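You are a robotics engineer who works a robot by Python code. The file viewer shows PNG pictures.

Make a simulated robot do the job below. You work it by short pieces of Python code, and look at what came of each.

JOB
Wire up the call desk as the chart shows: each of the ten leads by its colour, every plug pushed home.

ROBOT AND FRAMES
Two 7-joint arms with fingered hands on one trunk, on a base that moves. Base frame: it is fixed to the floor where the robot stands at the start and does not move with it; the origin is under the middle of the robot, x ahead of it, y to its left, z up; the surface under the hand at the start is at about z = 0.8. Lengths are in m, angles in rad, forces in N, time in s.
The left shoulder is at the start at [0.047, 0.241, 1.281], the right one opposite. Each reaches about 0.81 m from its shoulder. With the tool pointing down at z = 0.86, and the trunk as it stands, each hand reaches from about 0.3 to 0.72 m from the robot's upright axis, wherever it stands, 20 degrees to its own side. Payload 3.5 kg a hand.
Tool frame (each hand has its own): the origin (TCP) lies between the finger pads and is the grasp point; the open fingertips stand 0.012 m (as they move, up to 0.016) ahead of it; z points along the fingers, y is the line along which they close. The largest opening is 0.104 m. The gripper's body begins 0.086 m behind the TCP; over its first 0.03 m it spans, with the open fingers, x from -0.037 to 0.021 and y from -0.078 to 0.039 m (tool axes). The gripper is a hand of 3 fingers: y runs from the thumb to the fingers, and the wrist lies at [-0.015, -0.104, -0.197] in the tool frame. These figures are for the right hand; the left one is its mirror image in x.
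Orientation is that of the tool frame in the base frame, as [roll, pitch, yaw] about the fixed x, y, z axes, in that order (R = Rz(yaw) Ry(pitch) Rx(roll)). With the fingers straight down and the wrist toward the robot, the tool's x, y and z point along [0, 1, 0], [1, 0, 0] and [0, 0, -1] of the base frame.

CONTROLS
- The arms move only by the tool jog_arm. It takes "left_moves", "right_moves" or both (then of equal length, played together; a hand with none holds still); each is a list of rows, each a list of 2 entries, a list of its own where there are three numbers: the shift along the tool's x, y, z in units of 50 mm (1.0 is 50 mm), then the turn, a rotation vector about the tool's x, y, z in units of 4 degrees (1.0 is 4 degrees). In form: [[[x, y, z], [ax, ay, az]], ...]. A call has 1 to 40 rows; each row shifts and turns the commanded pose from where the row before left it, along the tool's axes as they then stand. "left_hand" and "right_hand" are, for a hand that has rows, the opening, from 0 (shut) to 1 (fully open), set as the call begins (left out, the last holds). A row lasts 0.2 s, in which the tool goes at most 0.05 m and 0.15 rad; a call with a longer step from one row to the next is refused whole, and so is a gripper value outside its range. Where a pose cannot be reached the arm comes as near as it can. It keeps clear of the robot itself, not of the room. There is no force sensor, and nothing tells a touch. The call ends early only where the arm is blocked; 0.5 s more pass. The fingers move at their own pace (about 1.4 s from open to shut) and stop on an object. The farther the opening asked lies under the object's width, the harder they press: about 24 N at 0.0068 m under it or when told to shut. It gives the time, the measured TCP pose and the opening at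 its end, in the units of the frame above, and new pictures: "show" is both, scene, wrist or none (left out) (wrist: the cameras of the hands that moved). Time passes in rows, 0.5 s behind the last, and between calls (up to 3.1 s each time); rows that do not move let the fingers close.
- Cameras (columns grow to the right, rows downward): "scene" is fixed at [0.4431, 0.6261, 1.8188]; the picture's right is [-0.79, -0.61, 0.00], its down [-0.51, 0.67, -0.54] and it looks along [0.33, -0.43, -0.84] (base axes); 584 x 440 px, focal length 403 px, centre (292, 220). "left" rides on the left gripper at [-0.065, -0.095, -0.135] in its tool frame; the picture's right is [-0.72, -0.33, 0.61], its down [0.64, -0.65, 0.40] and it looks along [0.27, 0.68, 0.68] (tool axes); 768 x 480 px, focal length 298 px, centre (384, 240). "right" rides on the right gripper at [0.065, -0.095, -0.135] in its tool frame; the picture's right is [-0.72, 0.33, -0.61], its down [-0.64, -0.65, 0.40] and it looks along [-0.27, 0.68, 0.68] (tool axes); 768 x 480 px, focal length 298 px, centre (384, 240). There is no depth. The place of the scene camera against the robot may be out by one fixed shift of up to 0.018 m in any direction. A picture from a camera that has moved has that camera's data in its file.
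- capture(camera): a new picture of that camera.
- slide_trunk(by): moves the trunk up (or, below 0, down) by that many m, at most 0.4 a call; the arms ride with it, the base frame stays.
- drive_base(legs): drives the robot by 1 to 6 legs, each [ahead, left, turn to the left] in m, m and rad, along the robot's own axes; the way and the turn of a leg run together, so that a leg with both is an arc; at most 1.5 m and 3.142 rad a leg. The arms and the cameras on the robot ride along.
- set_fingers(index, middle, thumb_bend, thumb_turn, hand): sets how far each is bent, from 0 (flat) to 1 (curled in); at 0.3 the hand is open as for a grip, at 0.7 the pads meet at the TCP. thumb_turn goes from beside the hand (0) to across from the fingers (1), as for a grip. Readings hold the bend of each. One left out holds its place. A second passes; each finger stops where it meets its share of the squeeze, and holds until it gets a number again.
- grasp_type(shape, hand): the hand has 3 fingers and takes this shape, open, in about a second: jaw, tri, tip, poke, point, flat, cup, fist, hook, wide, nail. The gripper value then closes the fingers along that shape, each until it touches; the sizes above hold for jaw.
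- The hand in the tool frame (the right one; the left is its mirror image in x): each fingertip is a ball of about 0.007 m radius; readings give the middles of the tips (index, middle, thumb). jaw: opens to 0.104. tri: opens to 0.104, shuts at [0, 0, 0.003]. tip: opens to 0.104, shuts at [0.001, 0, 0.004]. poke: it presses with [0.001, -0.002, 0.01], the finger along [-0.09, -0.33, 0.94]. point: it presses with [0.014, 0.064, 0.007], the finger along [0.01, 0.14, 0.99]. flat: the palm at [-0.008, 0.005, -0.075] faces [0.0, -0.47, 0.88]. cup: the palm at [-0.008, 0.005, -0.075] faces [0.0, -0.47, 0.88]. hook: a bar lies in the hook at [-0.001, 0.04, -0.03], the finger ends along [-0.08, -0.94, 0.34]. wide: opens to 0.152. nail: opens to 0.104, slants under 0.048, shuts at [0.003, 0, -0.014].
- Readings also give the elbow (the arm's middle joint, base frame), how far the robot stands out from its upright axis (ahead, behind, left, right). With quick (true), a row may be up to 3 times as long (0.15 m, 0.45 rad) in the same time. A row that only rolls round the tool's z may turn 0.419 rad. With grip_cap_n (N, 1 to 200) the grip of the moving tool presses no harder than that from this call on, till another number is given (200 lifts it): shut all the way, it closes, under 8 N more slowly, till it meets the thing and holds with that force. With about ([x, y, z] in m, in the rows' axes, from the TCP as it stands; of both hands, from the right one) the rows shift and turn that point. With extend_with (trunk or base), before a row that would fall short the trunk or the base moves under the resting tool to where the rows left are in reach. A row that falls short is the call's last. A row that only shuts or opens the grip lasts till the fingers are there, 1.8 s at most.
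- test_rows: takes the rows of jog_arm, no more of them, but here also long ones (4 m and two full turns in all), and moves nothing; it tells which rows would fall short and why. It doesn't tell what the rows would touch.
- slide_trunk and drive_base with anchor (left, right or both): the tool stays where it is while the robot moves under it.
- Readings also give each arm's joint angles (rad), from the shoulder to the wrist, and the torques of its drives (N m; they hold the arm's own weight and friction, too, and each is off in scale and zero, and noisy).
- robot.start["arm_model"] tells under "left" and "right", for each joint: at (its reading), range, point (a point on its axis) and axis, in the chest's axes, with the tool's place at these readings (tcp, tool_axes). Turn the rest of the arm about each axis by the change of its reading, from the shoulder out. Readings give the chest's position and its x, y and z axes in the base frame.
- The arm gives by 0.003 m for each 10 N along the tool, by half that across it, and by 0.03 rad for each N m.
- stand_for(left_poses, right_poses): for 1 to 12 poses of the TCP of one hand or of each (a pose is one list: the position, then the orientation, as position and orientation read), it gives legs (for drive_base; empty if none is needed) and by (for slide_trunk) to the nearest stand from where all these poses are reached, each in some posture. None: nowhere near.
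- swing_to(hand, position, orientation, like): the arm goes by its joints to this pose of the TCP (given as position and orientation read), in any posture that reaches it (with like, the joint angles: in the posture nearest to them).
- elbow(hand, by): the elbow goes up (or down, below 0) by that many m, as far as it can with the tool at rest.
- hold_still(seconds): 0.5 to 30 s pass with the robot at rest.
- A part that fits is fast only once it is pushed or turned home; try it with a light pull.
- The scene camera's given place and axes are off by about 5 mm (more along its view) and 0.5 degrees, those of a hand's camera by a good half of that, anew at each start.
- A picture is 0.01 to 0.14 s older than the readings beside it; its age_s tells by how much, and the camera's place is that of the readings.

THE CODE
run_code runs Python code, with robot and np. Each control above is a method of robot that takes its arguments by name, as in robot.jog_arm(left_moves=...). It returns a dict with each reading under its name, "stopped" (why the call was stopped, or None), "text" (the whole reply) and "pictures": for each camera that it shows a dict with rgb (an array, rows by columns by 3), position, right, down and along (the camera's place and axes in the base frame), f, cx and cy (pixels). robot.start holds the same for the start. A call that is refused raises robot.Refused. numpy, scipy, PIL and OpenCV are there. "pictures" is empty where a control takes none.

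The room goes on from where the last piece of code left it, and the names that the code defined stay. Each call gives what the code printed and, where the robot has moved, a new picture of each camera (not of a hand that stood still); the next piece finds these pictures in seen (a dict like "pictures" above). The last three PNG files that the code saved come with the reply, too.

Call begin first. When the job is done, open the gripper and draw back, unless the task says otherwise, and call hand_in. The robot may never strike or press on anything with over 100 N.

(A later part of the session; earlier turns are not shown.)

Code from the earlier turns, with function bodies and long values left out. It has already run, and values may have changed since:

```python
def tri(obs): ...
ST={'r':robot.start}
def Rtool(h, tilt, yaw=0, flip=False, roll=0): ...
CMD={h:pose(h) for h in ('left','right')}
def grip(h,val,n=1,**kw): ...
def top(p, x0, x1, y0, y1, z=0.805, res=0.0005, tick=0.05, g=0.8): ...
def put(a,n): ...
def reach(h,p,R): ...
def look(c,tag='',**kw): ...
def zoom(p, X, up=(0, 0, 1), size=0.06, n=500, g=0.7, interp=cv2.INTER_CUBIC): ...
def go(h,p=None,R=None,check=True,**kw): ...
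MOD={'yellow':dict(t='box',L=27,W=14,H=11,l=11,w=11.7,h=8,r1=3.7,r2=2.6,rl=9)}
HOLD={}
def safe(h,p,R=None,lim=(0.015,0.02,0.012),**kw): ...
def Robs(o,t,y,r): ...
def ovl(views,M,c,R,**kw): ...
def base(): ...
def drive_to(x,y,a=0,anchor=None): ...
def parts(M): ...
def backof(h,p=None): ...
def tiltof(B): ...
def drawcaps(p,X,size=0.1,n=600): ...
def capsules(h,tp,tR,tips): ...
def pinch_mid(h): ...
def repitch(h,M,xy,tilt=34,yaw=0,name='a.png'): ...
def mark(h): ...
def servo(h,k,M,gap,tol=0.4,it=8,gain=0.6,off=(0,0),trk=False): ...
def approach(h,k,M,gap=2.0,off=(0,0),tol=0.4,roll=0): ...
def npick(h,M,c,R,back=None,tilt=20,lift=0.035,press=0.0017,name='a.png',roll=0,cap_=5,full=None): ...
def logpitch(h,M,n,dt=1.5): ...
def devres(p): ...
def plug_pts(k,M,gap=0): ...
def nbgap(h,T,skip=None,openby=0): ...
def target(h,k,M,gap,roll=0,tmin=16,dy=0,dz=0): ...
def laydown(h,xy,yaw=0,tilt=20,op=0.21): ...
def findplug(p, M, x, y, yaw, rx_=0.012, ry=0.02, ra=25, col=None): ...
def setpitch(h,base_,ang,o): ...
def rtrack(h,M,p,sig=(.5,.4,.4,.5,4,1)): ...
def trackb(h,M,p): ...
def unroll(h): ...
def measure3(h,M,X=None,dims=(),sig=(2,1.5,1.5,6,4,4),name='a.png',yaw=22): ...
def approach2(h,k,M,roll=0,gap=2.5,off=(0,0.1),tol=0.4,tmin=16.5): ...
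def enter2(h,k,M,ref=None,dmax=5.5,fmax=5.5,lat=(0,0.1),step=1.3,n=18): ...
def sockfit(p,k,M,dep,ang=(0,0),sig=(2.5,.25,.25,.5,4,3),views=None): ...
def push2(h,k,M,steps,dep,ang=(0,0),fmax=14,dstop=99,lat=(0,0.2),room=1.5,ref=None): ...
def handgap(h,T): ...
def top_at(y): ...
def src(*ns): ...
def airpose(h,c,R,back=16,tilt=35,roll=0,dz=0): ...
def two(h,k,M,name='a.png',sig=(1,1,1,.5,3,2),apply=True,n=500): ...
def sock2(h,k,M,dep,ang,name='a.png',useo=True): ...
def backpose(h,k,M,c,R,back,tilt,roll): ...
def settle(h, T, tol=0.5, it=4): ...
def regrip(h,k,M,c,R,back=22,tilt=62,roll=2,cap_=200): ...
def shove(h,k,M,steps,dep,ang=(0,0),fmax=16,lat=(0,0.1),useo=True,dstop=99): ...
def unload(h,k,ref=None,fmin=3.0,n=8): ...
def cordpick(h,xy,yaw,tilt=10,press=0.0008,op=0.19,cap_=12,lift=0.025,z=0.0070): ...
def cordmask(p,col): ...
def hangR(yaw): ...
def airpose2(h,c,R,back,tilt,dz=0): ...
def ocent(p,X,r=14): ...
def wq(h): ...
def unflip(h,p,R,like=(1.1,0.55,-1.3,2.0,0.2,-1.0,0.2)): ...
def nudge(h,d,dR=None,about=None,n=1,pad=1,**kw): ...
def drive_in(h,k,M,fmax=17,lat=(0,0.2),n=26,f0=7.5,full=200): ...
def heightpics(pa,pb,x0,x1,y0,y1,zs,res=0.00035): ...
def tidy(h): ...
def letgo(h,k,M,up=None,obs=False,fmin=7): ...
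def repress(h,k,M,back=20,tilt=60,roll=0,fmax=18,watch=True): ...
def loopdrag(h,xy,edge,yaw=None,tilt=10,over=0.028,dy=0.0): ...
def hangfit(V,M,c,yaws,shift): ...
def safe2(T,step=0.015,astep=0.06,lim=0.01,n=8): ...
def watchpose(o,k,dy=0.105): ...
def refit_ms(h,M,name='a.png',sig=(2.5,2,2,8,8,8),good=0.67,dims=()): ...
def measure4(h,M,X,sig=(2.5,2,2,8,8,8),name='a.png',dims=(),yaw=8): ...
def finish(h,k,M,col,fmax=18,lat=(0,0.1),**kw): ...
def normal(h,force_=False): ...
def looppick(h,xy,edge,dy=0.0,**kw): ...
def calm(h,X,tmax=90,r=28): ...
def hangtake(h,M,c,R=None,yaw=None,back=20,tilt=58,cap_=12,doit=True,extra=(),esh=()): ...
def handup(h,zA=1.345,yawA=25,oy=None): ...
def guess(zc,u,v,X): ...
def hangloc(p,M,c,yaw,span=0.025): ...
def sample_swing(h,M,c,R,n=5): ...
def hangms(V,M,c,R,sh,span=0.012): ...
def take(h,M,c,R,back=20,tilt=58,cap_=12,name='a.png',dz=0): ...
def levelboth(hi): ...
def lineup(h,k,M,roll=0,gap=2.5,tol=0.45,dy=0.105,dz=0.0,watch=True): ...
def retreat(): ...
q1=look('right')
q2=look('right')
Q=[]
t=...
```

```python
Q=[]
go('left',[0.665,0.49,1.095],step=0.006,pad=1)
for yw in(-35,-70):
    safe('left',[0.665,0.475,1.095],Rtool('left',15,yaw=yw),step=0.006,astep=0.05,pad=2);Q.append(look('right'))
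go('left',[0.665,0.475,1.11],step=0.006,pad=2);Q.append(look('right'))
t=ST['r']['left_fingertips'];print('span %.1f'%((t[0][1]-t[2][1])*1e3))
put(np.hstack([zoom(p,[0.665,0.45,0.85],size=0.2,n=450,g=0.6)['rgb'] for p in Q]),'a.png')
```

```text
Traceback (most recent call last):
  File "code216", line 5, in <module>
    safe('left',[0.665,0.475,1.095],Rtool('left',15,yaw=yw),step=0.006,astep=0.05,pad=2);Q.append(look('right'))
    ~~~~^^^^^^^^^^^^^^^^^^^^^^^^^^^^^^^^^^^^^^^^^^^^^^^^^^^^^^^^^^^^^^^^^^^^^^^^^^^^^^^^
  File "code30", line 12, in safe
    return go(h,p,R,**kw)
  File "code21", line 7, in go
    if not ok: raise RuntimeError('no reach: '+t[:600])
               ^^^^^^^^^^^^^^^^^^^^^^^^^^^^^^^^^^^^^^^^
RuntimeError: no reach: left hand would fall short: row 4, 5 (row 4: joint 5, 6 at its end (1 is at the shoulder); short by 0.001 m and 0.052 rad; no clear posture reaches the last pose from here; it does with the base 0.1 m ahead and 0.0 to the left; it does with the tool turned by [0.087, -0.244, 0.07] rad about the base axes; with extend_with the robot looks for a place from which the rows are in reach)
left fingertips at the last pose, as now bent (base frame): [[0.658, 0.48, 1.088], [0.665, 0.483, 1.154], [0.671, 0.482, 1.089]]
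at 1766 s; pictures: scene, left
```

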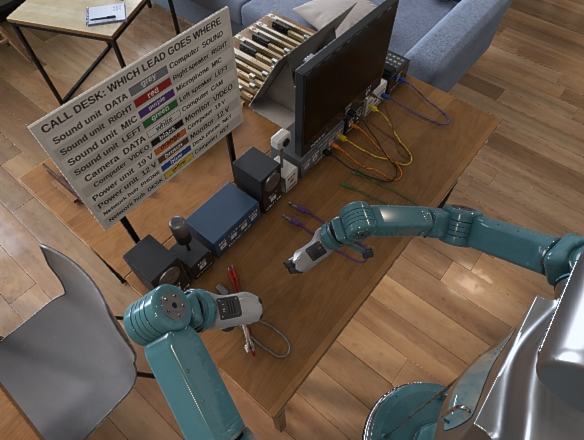

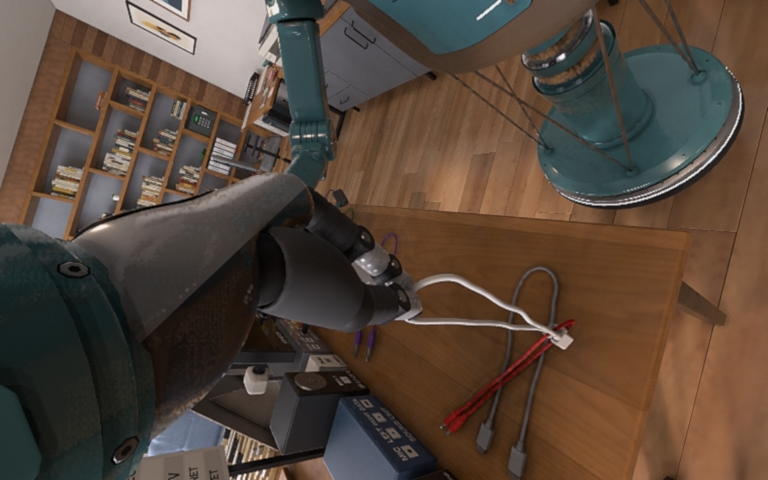

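```python
safe('right',[0.735,0.37,0.885],Robs('right',30,10,0),pad=2);q1=look('right')
safe('right',[0.70,0.36,0.92],Robs('right',30,15,0),pad=2);q2=look('right')
Z1_=[zoom(p,[0.665,0.46,0.85],size=0.16,n=640,g=0.6) for p in (q1,q2)]
put(np.hstack([z['rgb'] for z in Z1_]),'a.png');print(q1['nk'],q2['nk'])
```

```text
16 4
at 1769 s; pictures: scene, right, a.png
```

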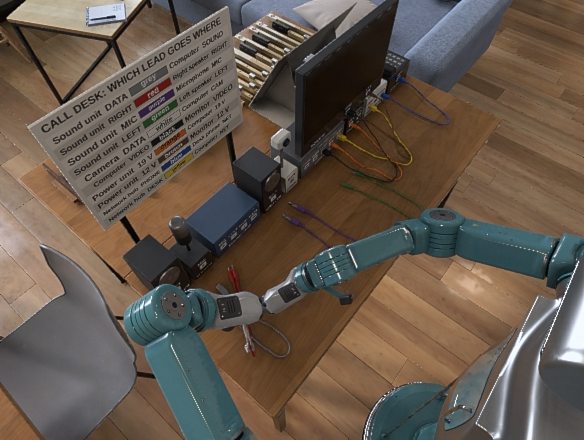

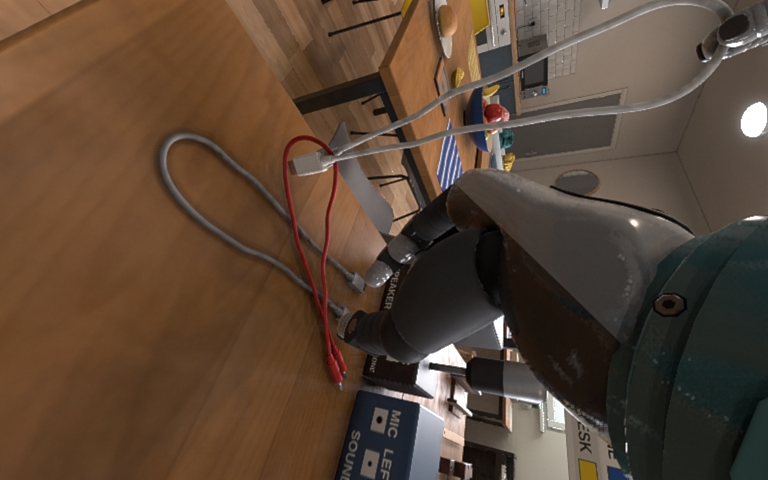

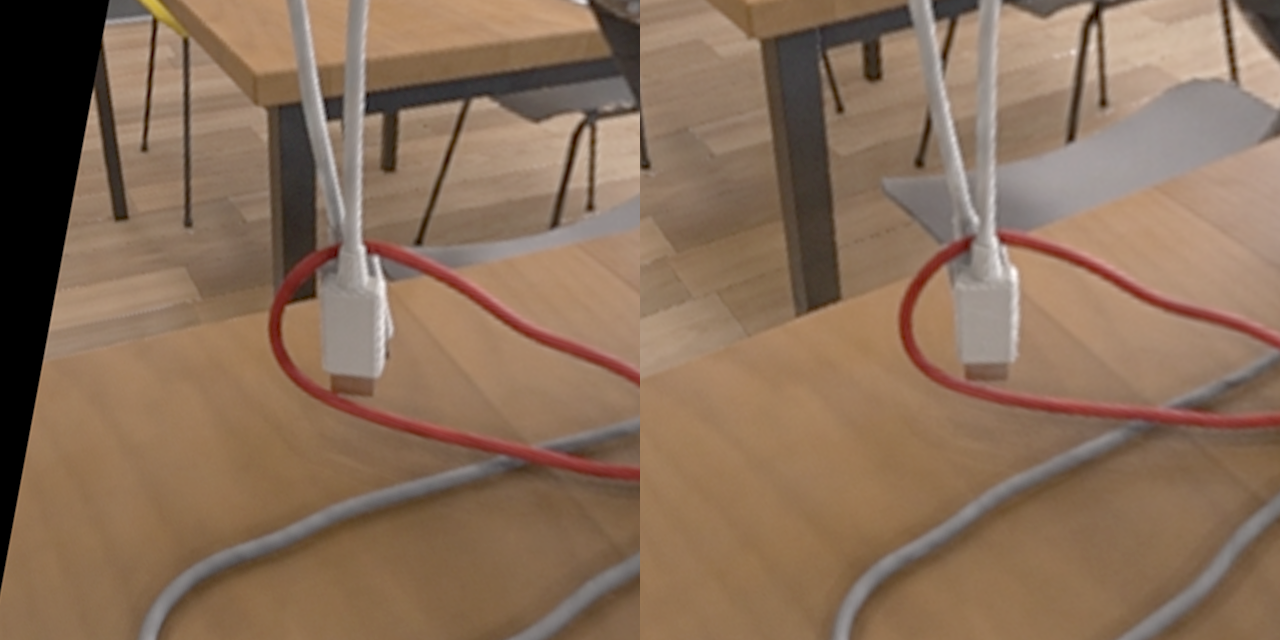

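```python
M=MOD['white']
X,res=tri([(Z1_[0],352,376),(Z1_[1],986-640,362)]);print(X,res)
pl=look('left');zl=zoom(pl,[0.665,0.475,0.86],size=0.12,n=600,g=0.6,up=(1,0,0));put(zl['rgb'],'b.png');print(pl['nk'])
c,R=hangfit([q1,q2],M,X,[-110,-90,-70],[0,1.2])
put(ovl([q1,q2],M,c,R,n=450,g=0.6),'a.png');print(R.round(2))
```

```text
[0.6774 0.4658 0.8249] [0.0006320735990695109, 0.0006320735990698115]
0
-110 [0.6766 0.4647 0.8281] yaw -109.0 q 0.60
-90 [0.6774 0.4661 0.8269] yaw -95.4 q 0.53
-70 [0.6759 0.4629 0.8275] yaw -79.8 q 0.48
[[-0.01  0.95 -0.33]
 [-0.05 -0.33 -0.94]
 [-1.    0.01  0.05]]
at 1769 s; pictures: b.png, a.png
```

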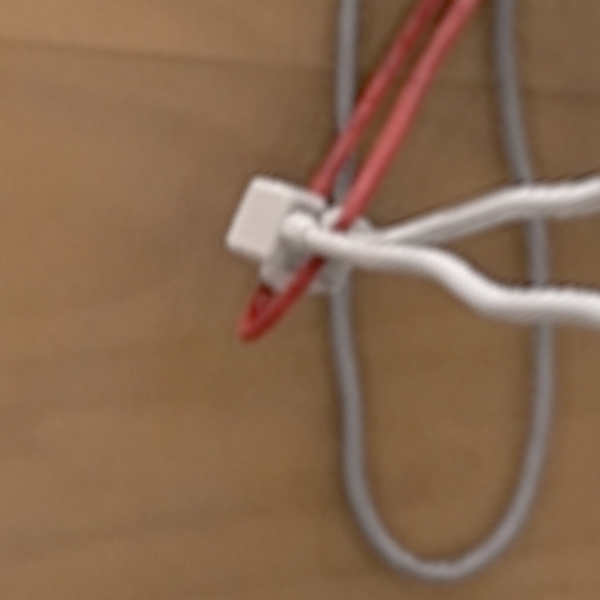

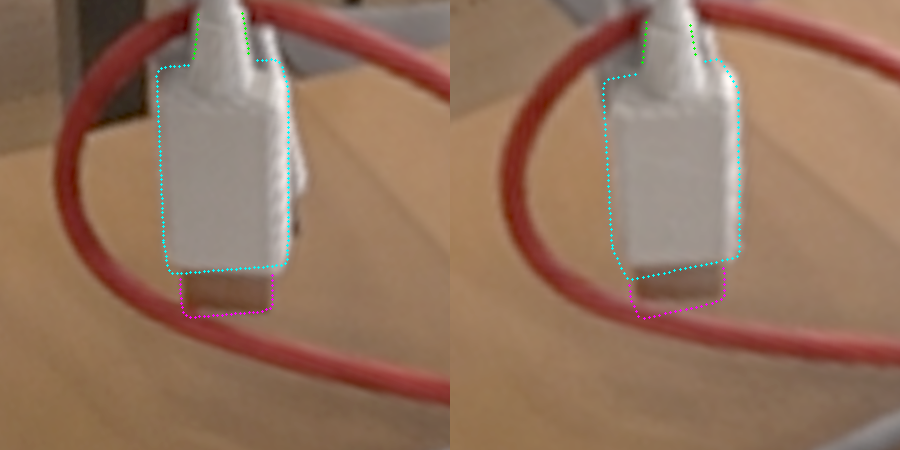

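```python
c,R=hangtake('right',M,np.array([0.6772,0.4655,0.827]),hangR(-117),back=19,tilt=52,cap_=200,doit=False,extra=[q1],esh=[0.6])
print(c,R.round(2),np.degrees(np.arctan2(R[1,2],R[0,2])))
```

```text
fit c [0.6766 0.464  0.8286] rpy [125.9  88.3   3.7] n 175 q 0.68 sd [1.  0.1 1.3 1.8 1.1 0.4] {} sh [0.]
fit c [0.6775 0.4643 0.829 ] rpy [127.8  88.1   3.5] n 323 q 0.69 sd [0.6 0.3 0.3 1.  0.4 0.3] {} sh [0.  0.9]
fit c [0.6769 0.4638 0.8292] rpy [115.6  88.1 -11.3] n 486 q 0.64 sd [0.5 0.3 0.2 0.7 0.3 0.3] {} sh [0.  0.4 0.5]
nk 0 7 q [1.194, -0.284, -1.491, 1.119, 0.086, -1.34, 2.337]
NOT TAKEN
[0.6769 0.4638 0.8292] [[ 0.03  0.8  -0.6 ]
 [-0.01 -0.6  -0.8 ]
 [-1.    0.03 -0.01]] -126.86603095154618
at 1775 s; pictures: scene, right, b.png
```

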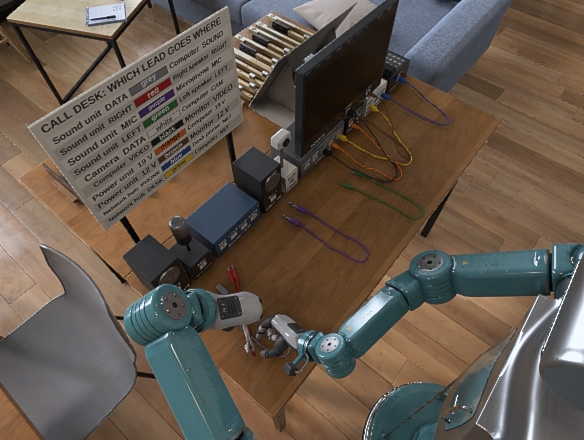

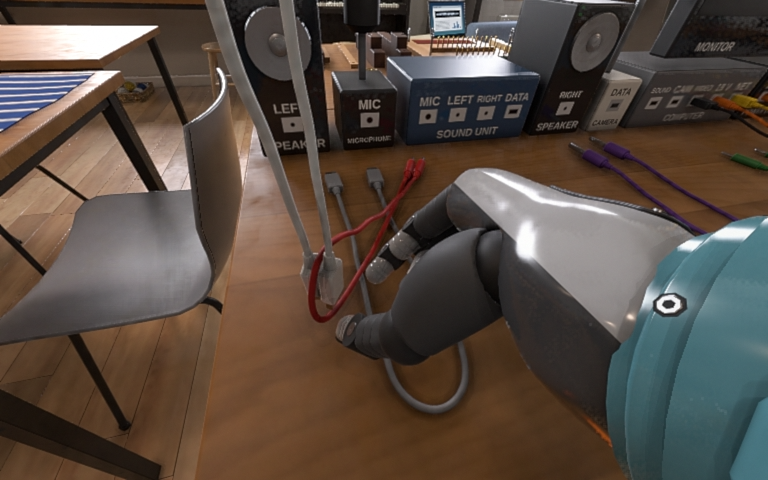

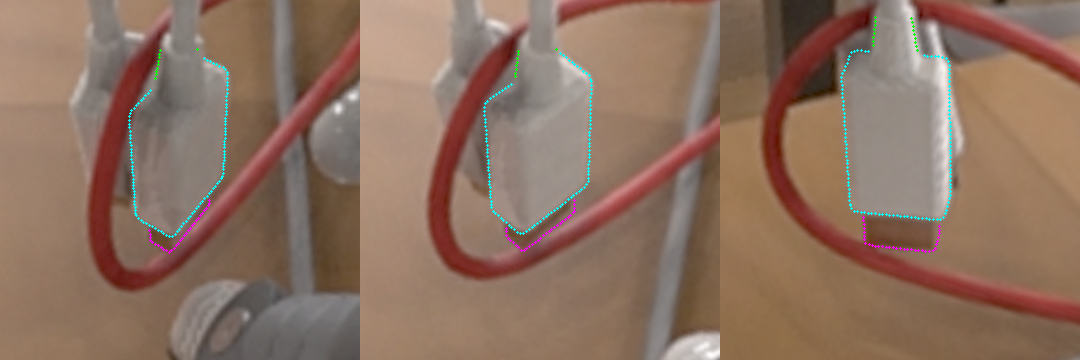

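```python
p0,p1=take('right',M,c,R,19,52,200)
t=ST['r']['right_fingertips'];print('span %.1f'%((t[0][1]-t[2][1])*1e3))
```

```text
recheck [ 0.05 -0.44 -0.27] q 0.35
err [ 0.71  0.78 -0.21] 11
w 0.013 [-0.0001, 0.0146, 0.0033] [0.0004, -0.0102, 0.002]
span 24.8
at 1784 s; pictures: scene, right, a.png
```

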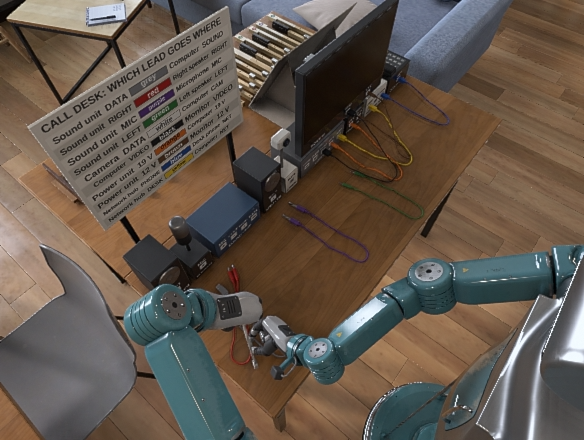

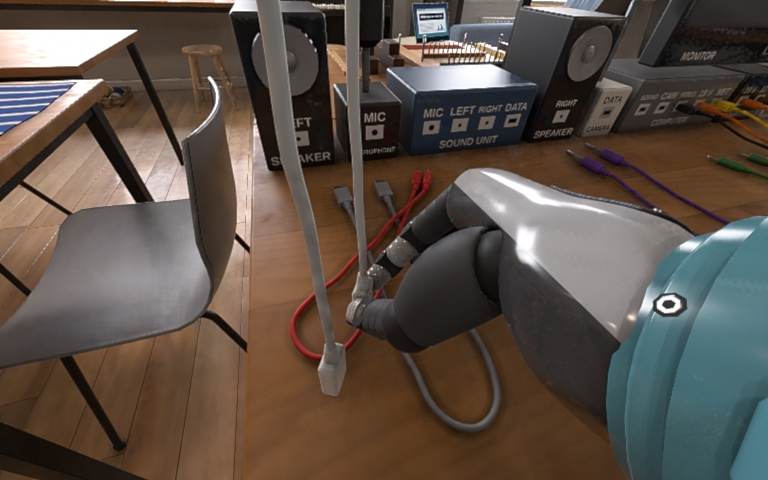

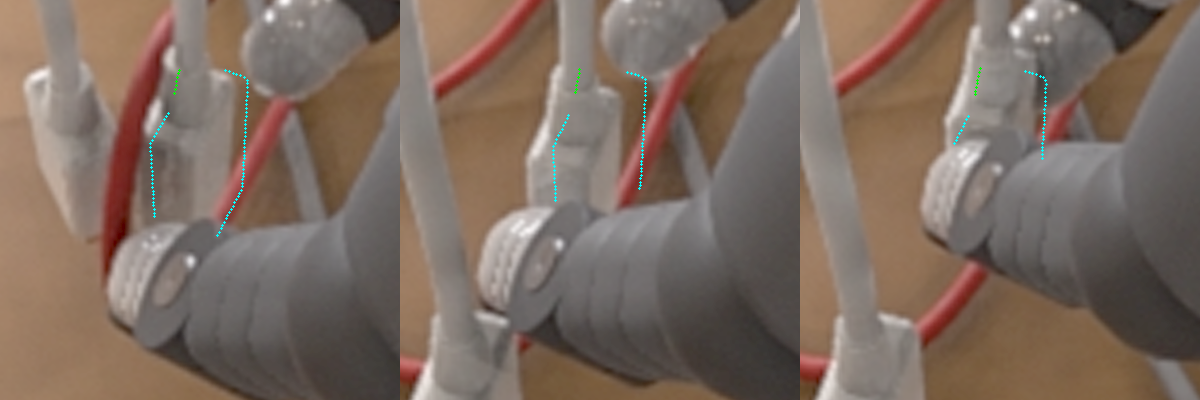

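```python
grip('right',0.28,n=4);HOLD.pop('right',None)
go('right',CMD['right'][0]+R[:,2]*0.04,step=0.008)
safe('right',[0.66,0.30,0.93],Robs('right',30,15,0),grip=0.22)
safe('left',[0.62,0.44,1.17],Rtool('left',22,yaw=0),step=0.008,astep=0.05,pad=1)
q1=look('right');put(top(q1,0.93,0.50,0.58,0.2,res=0.0006),'a.png')
t=ST['r']['left_fingertips'];print('span %.1f'%((t[0][1]-t[2][1])*1e3),ST['r']['left_joint angles'])
```

```text
span 12.5 [2.021, 0.881, -1.248, 1.646, 1.991, -1.363, -0.817]
at 1795 s; pictures: scene, right, left, a.png
```

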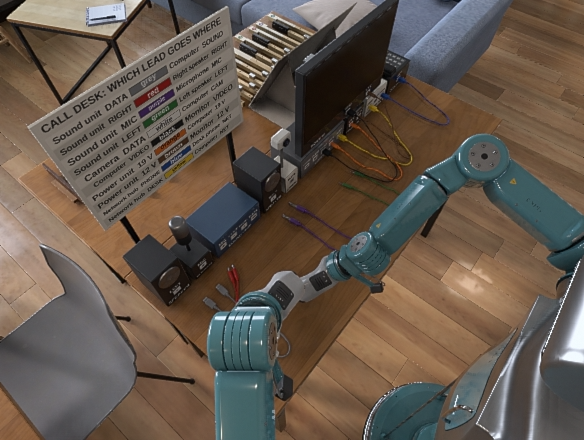

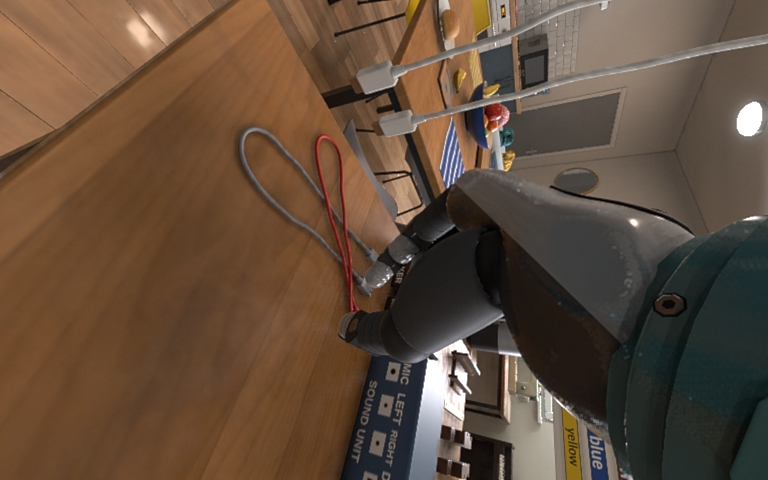

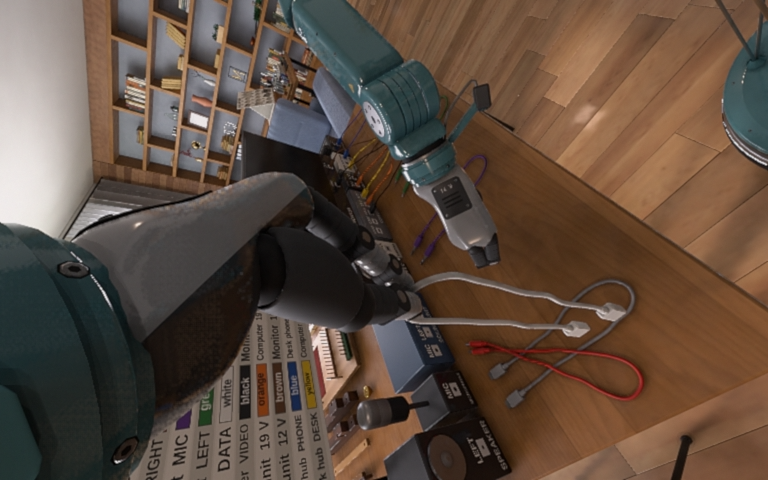

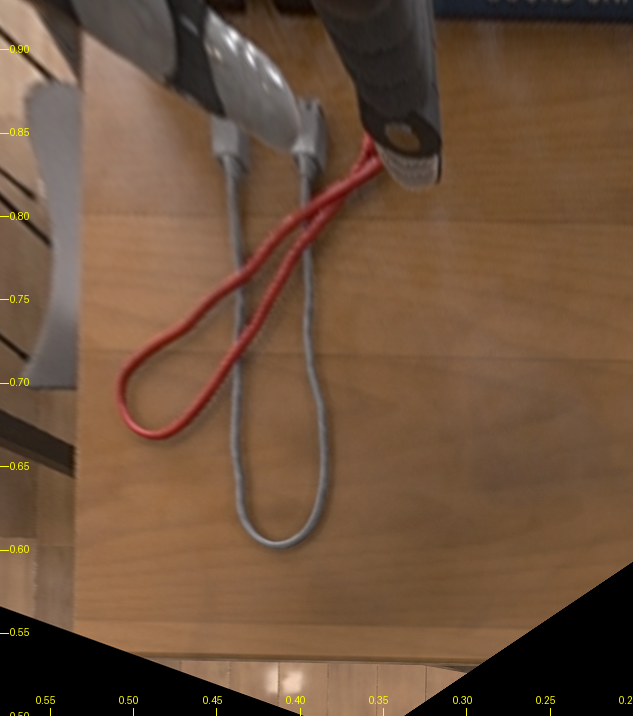

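```python
b=base();print(b)
safe('right',[0.60,0.08,0.98],Robs('right',30,15,0))
T=([0.56,0.29,1.18],Rtool('left',25,yaw=-5));print(reach('left',*T)[0])
safe('left',*T,step=0.01)
drive_to(0.10,-0.055);drive_to(0.24,-0.055);print(base(),CMD['left'][0],CMD['right'][0])
b=base();safe('right',[0.74,CMD['left'][0][1]-0.17,0.95],Robs('right',30,15,0),pad=2)
X=CMD['left'][0]+[0,0,-0.28];calm('right',X,tmax=25,r=40);pr=look('right');zc=zoom(pr,X,size=0.16,n=640,g=0.55);put(zc['rgb'],'a.png');print(pr['nk'])
t=ST['r']['left_fingertips'];print('span %.1f'%((t[0][1]-t[2][1])*1e3),ST['r']['left_joint angles'])
```

```text
[0.0978 0.2561 0.001 ]
True
base [0.1056, -0.056, -0.003]
base [0.2332, -0.0536, 0.002]
[ 0.2332 -0.0536  0.002 ] [ 0.693  -0.015   1.1807] [ 0.734  -0.2243  0.9807]
  t 3 change 63.8
  t 13 change 15.2
  t 23 change 8.0
  t 33 change 13.4
17
span 12.5 [2.135, 0.618, -1.299, 1.845, 1.885, -1.192, -0.443]
at 1841 s; pictures: scene, right, left, a.png
```

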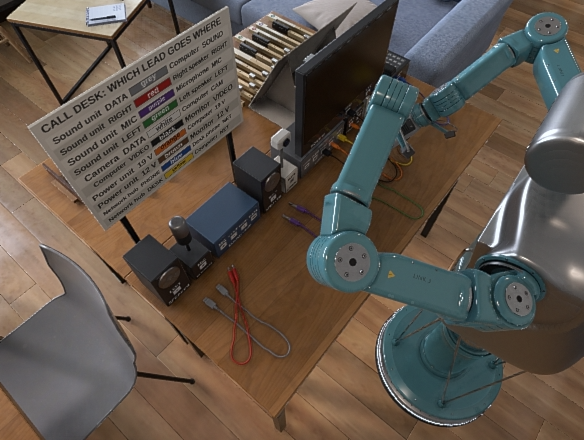

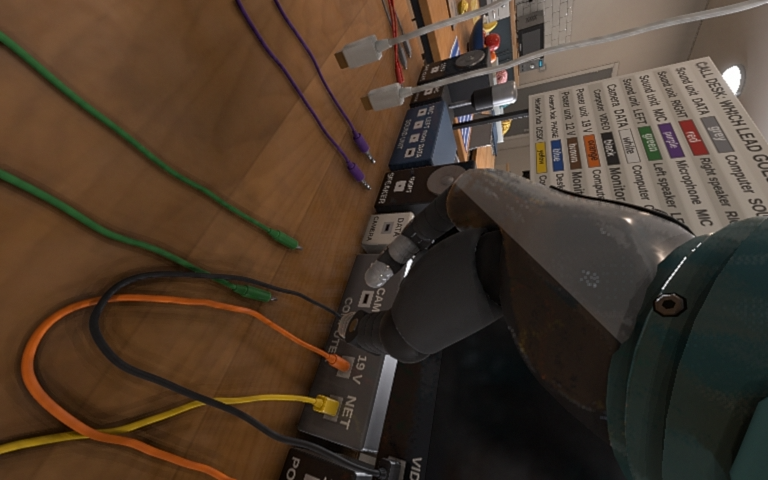

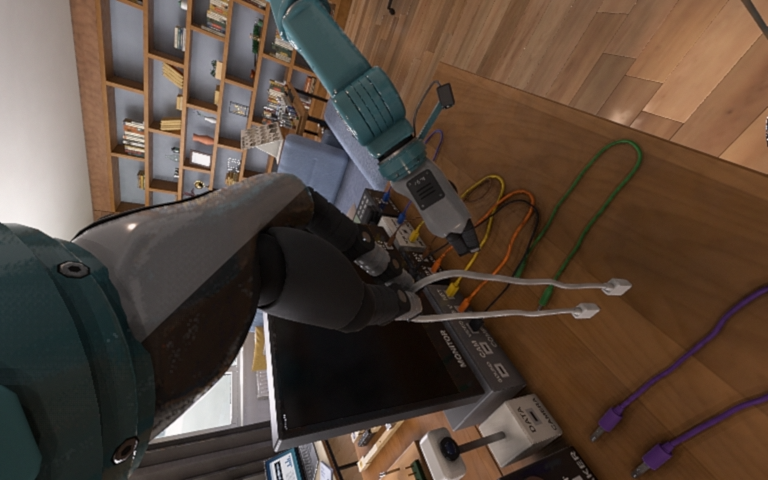

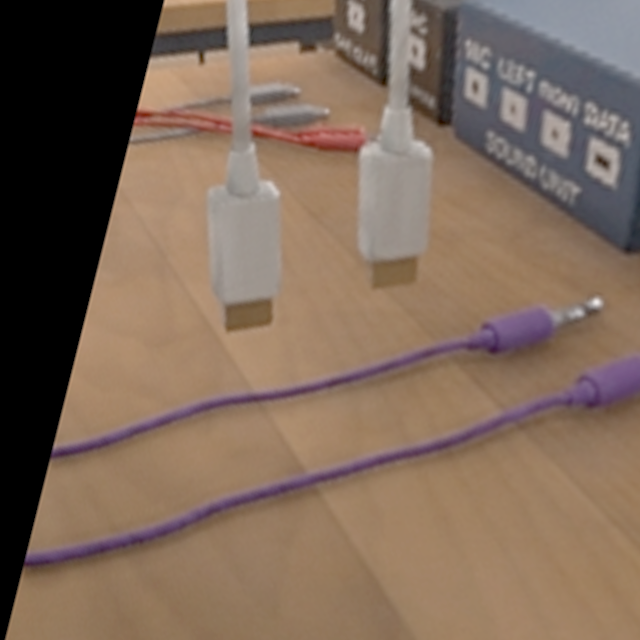

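```python
c0=guess(zc,247,301,X);print(c0)
c,R=hangloc(pr,M,c0,[-100,-85,-70]);put(ovl([pr],M,c,R,n=400,g=0.6),'c.png')
c,R=hangtake('right',M,c,R,back=19,tilt=52,cap_=200,doit=False,extra=[pr],esh=[0.8]);print(c,np.degrees(np.arctan2(R[1,2],R[0,2])))
```

```text
[ 0.6759 -0.0092  0.9068]
hang at [ 0.6755 -0.0102  0.9092] yaw -94 q 0.79
fit c [ 0.6753 -0.0106  0.9094] rpy [-122.6   89.8  142.7] n 173 q 0.79 sd [0.7 0.4 1.3 2.3 1.3 0.5] {} sh [0.]
fit c [ 0.6756 -0.0124  0.9099] rpy [175.8  89.2  80.4] n 326 q 0.77 sd [0.7 0.4 0.3 0.9 0.4 0.3] {} sh [0.  0.9]
fit c [ 0.6755 -0.0129  0.9103] rpy [165.2  89.2  69.3] n 484 q 0.74 sd [0.6 0.3 0.2 0.6 0.3 0.3] {} sh [0.  0.3 0.9]
nk 10 11 q [1.438, 0.602, -1.595, 2.313, 0.41, -1.236, 2.175]
NOT TAKEN
[ 0.6755 -0.0129  0.9103] -95.89726526381544
at 1847 s; pictures: scene, right, c.png, b.png
```

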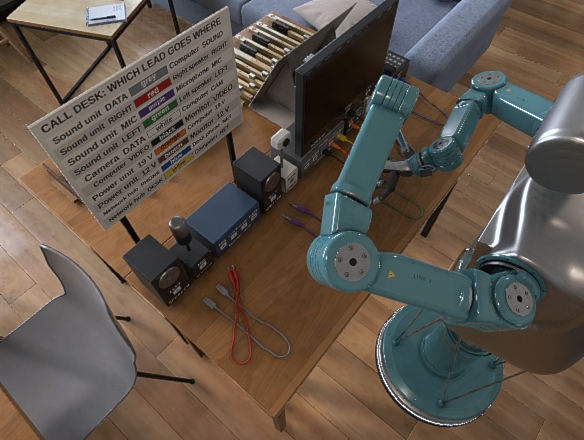

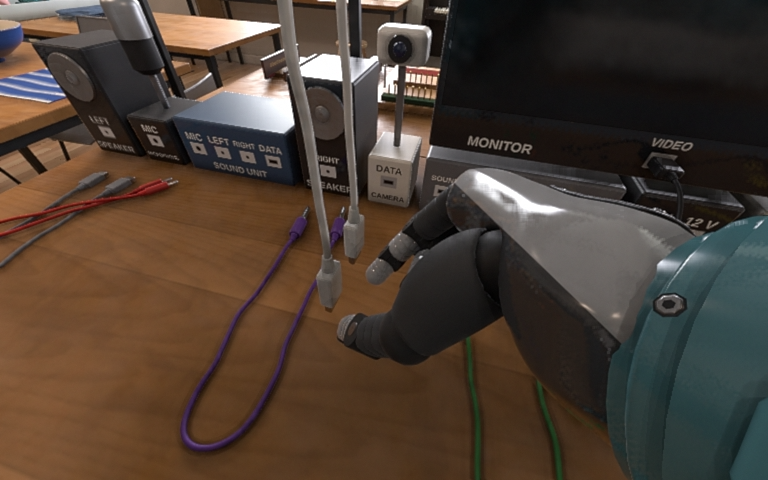

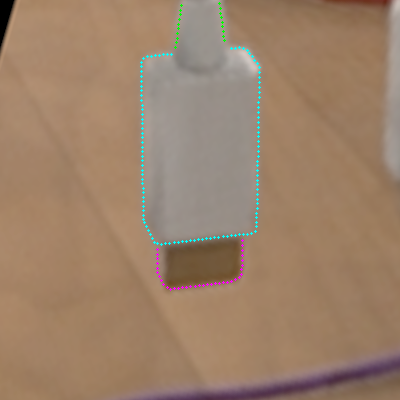

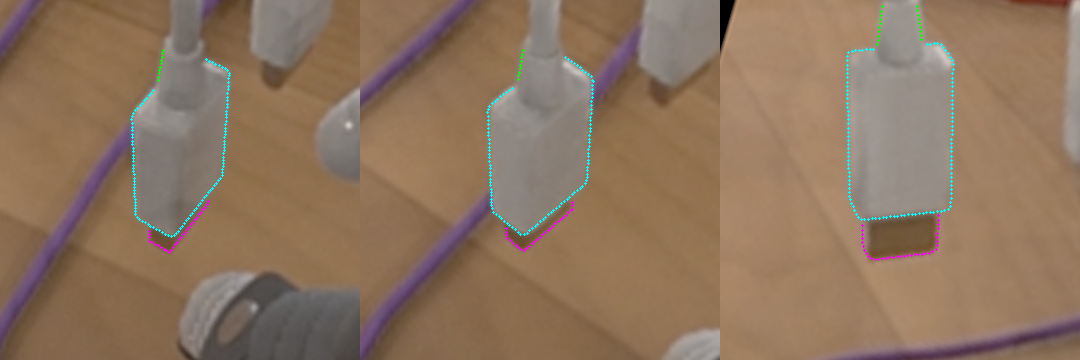

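```python
p0,p1=take('right',M,c,R,19,52,200)
t=ST['r']['right_fingertips'];print('span %.1f'%((t[0][1]-t[2][1])*1e3))
```

```text
recheck [ 0.18 -0.34  0.02] q 0.74
err [-0.09  0.79 -0.07] 10
w 0.0112 [0.0015, 0.0119, 0.0036] [0.0008, -0.0123, 0.0017]
span 24.2
at 1854 s; pictures: scene, right, a.png
```

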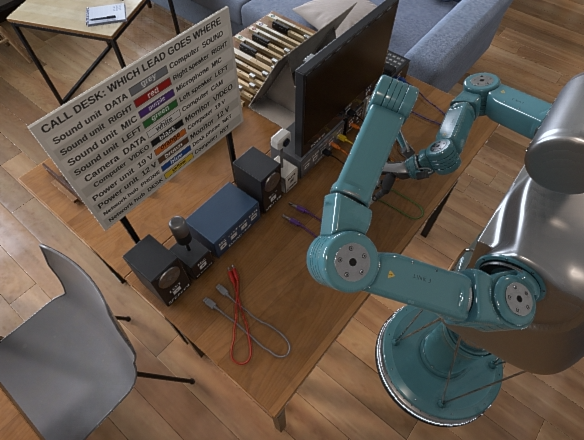

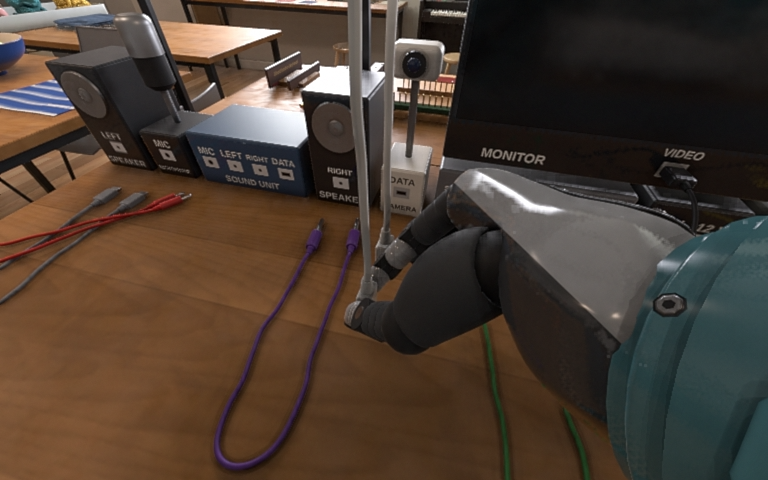

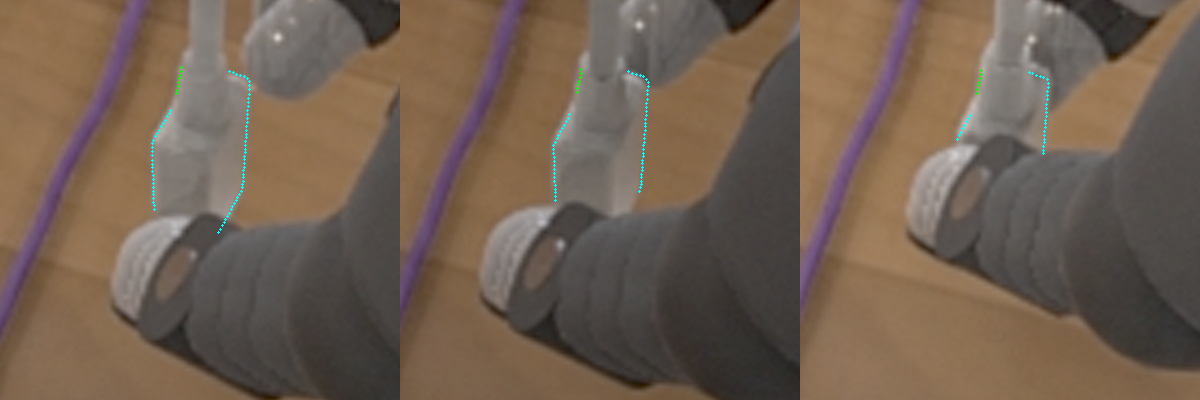

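```python
pr,zc=handup('right',zA=1.345,yawA=37)
```

```text
(0.0112, [0.0015, 0.0119, 0.0036], [0.0008, -0.0123, 0.0017])
  t 2 change 19.2
  t 12 change 12.9
  t 22 change 12.5
  t 32 change 34.8
  t 43 change 13.3
  t 53 change 5.6
  t 63 change 14.1
  t 73 change 23.6
  t 83 change 4.5
(0.0109, [0.0009, 0.0119, 0.003], [0.0005, -0.0125, 0.0032]) [1.599, 1.063, -1.571, 2.265, 0.909, -0.791, -0.138] 19
at 1955 s; pictures: scene, right, left, a.png
```

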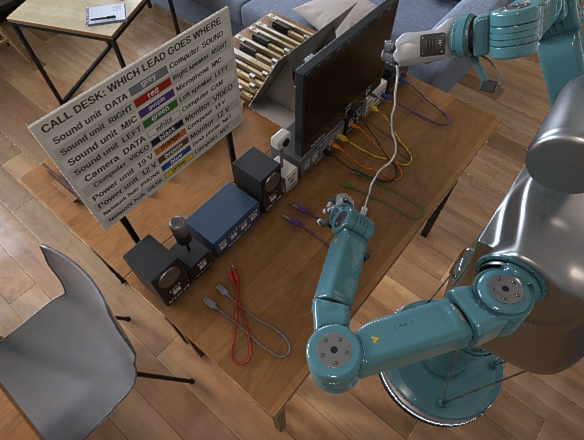

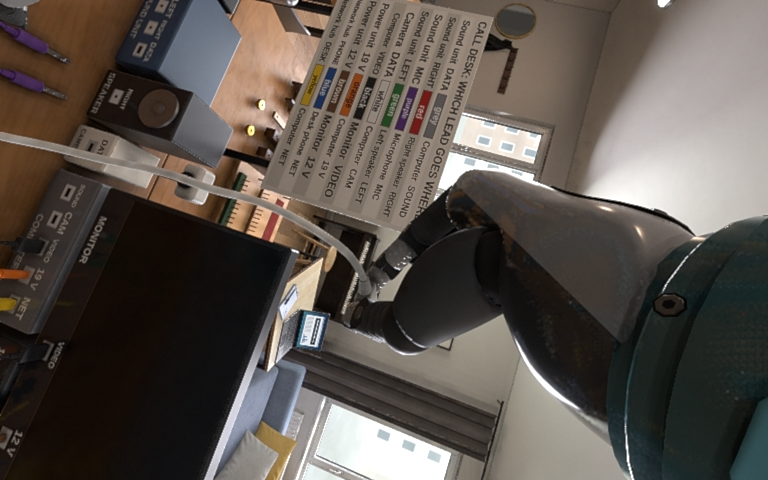

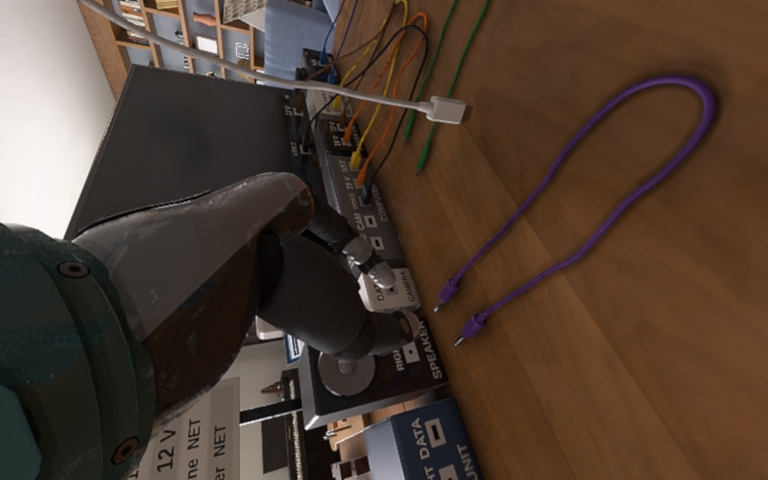

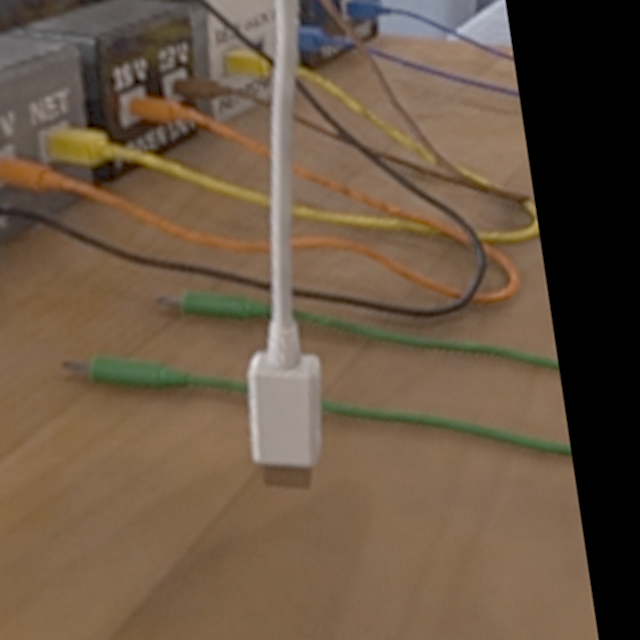

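```python
b=base();X=np.array([0.675+b[0]-0.238,b[1]+0.03,0.89])
c0=guess(zc,287,465,X);print(c0)
c,R=hangloc(pr,M,c0,[60,75,90],span=0.033);put(ovl([pr],M,c,R,n=400,g=0.6),'c.png')
c,R=hangtake('left',M,c,R,back=19,tilt=52,cap_=200,doit=False,extra=[pr],esh=[0.8]);print(c,np.degrees(np.arctan2(R[1,2],R[0,2])))
```

```text
[ 0.6748 -0.0216  0.8524]
hang at [ 0.671  -0.0139  0.8613] yaw 106 q 0.74
fit c [ 0.671  -0.0141  0.8612] rpy [176.8  88.3 -76.8] n 165 q 0.75 sd [1.  0.3 1.3 1.9 1.1 0.4] {} sh [0.]
fit c [ 0.6722 -0.0146  0.8616] rpy [-166.    89.8  -58.1] n 312 q 0.69 sd [0.7 0.4 0.3 0.9 0.5 0.3] {} sh [0.  1.2]
fit c [ 0.6717 -0.0153  0.8605] rpy [ 144.1   89.9 -106.6] n 472 q 0.65 sd [0.6 0.4 0.2 0.7 0.3 0.3] {} sh [0.  1.1 0.4]
nk 0 14 q [0.855, 0.761, -1.229, 2.414, 0.133, -1.354, 2.002]
NOT TAKEN
[ 0.6717 -0.0153  0.8605] 109.25164188873146
at 1961 s; pictures: scene, left, c.png, b.png
```

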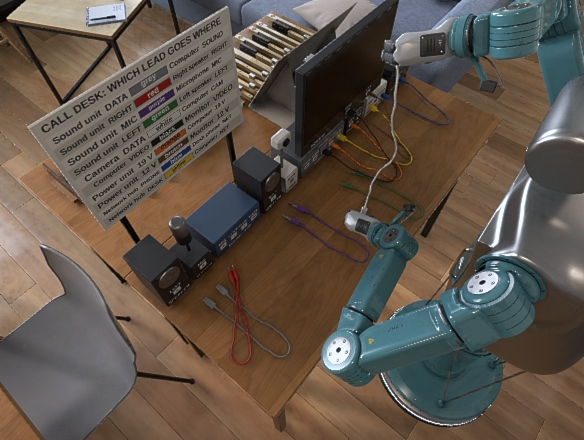

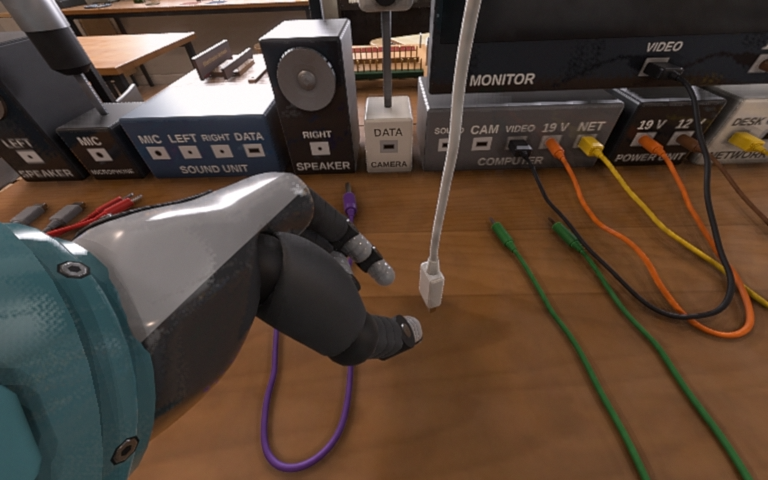

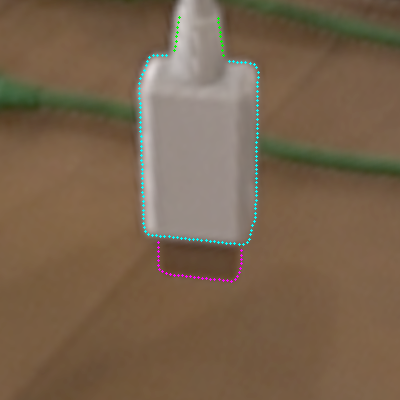

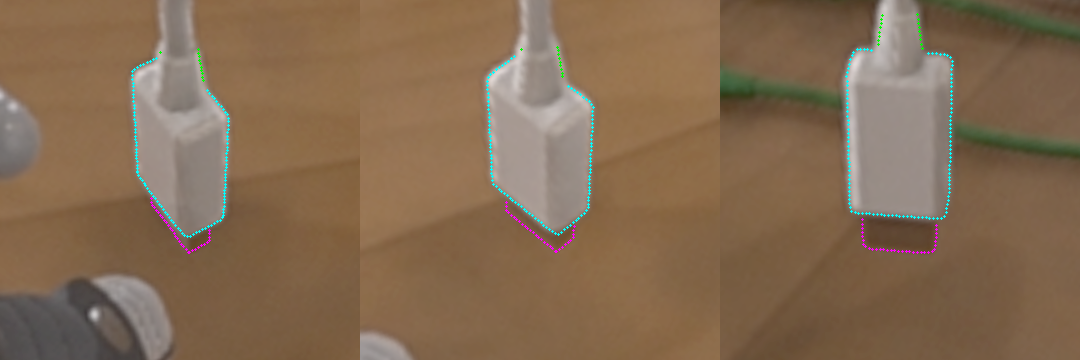

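```python
p0,p1=take('left',M,c,R,19,52,200)
t=ST['r']['left_fingertips'];sp=(t[0][1]-t[2][1])*1e3;print('span %.1f'%sp)
if sp>22:levelboth('right')
```

```text
recheck [ 0.14  0.31 -0.15] q 0.74
err [ 0.17 -0.3   0.64] 18
w 0.0115 [-0.0017, 0.0109, 0.0037] [-0.0004, -0.0125, 0.0026]
span 23.4
(0.0107, [-0.0011, 0.0112, 0.0036], [0.0, -0.0118, 0.0018]) (0.0109, [0.0009, 0.0119, 0.003], [0.0002, -0.0137, 0.0035]) [1.543, 0.913, -1.386, 2.361, 0.728, -0.895, -0.208] [1.754, 1.129, -1.503, 2.377, 0.969, -0.733, -0.337]
at 1979 s; pictures: scene, right, left, a.png
```

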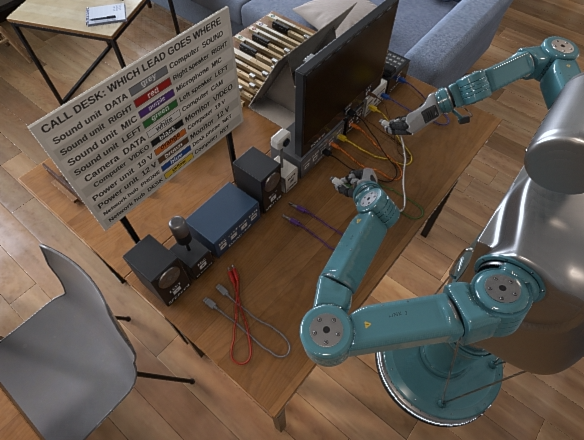

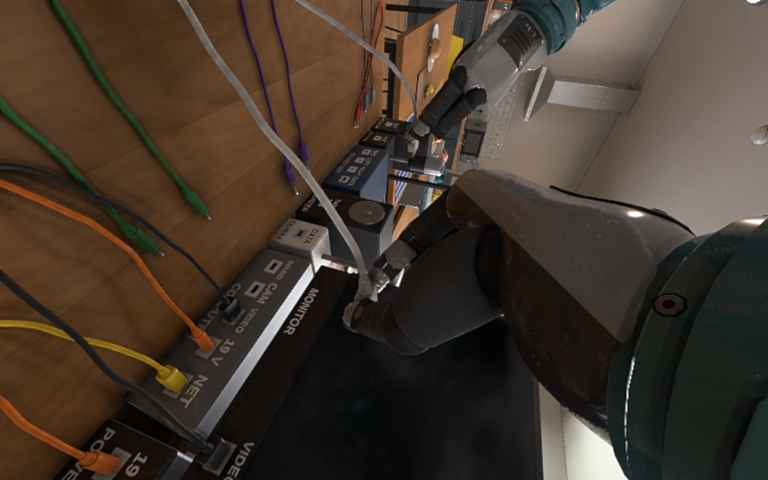

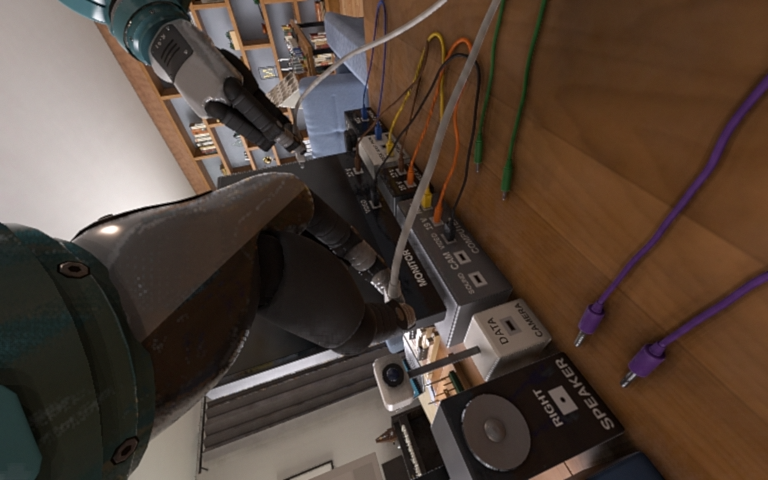

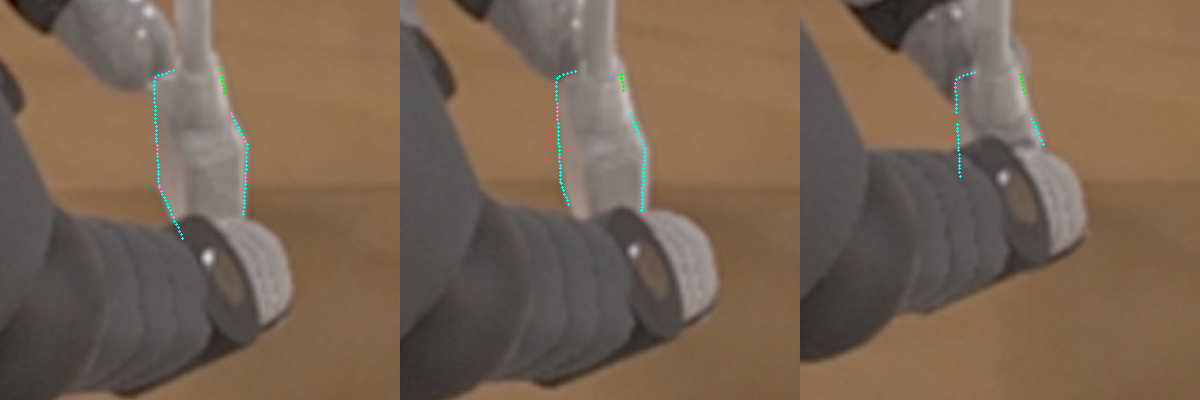

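```python
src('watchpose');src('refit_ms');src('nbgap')
r=measure4('left',M,[0.755,-0.05,0.93])
```

```text
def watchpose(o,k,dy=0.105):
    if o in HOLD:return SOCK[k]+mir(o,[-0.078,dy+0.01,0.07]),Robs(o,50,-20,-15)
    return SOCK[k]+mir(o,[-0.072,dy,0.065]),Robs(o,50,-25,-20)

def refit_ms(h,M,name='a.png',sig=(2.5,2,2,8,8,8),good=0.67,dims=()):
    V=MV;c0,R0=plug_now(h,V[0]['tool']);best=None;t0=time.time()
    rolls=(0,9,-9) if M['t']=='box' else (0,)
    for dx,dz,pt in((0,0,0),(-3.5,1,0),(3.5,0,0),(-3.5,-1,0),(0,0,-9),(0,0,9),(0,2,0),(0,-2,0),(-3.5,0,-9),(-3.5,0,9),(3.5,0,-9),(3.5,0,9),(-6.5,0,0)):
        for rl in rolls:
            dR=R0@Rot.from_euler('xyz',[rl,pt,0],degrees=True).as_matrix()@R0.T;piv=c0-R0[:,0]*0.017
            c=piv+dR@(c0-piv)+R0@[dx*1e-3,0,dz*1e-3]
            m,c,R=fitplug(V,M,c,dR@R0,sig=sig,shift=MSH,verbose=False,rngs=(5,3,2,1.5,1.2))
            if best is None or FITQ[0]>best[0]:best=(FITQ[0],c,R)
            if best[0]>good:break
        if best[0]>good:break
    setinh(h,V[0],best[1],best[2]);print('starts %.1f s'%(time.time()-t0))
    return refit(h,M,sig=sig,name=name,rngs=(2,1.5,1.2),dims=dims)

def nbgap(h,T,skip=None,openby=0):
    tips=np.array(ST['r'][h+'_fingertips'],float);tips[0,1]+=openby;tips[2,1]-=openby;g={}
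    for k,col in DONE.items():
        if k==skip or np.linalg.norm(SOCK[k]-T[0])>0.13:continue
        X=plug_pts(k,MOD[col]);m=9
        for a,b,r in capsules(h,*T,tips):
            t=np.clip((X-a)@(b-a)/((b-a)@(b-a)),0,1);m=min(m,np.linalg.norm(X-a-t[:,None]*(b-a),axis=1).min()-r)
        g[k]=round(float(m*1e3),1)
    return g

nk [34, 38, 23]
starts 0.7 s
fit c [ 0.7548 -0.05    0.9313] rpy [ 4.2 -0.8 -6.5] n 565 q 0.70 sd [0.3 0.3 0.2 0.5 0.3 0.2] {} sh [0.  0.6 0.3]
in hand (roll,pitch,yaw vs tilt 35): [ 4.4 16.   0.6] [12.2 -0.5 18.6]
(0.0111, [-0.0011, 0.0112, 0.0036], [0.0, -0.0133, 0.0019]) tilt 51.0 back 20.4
at 1990 s; pictures: scene, right, left, a.png
```

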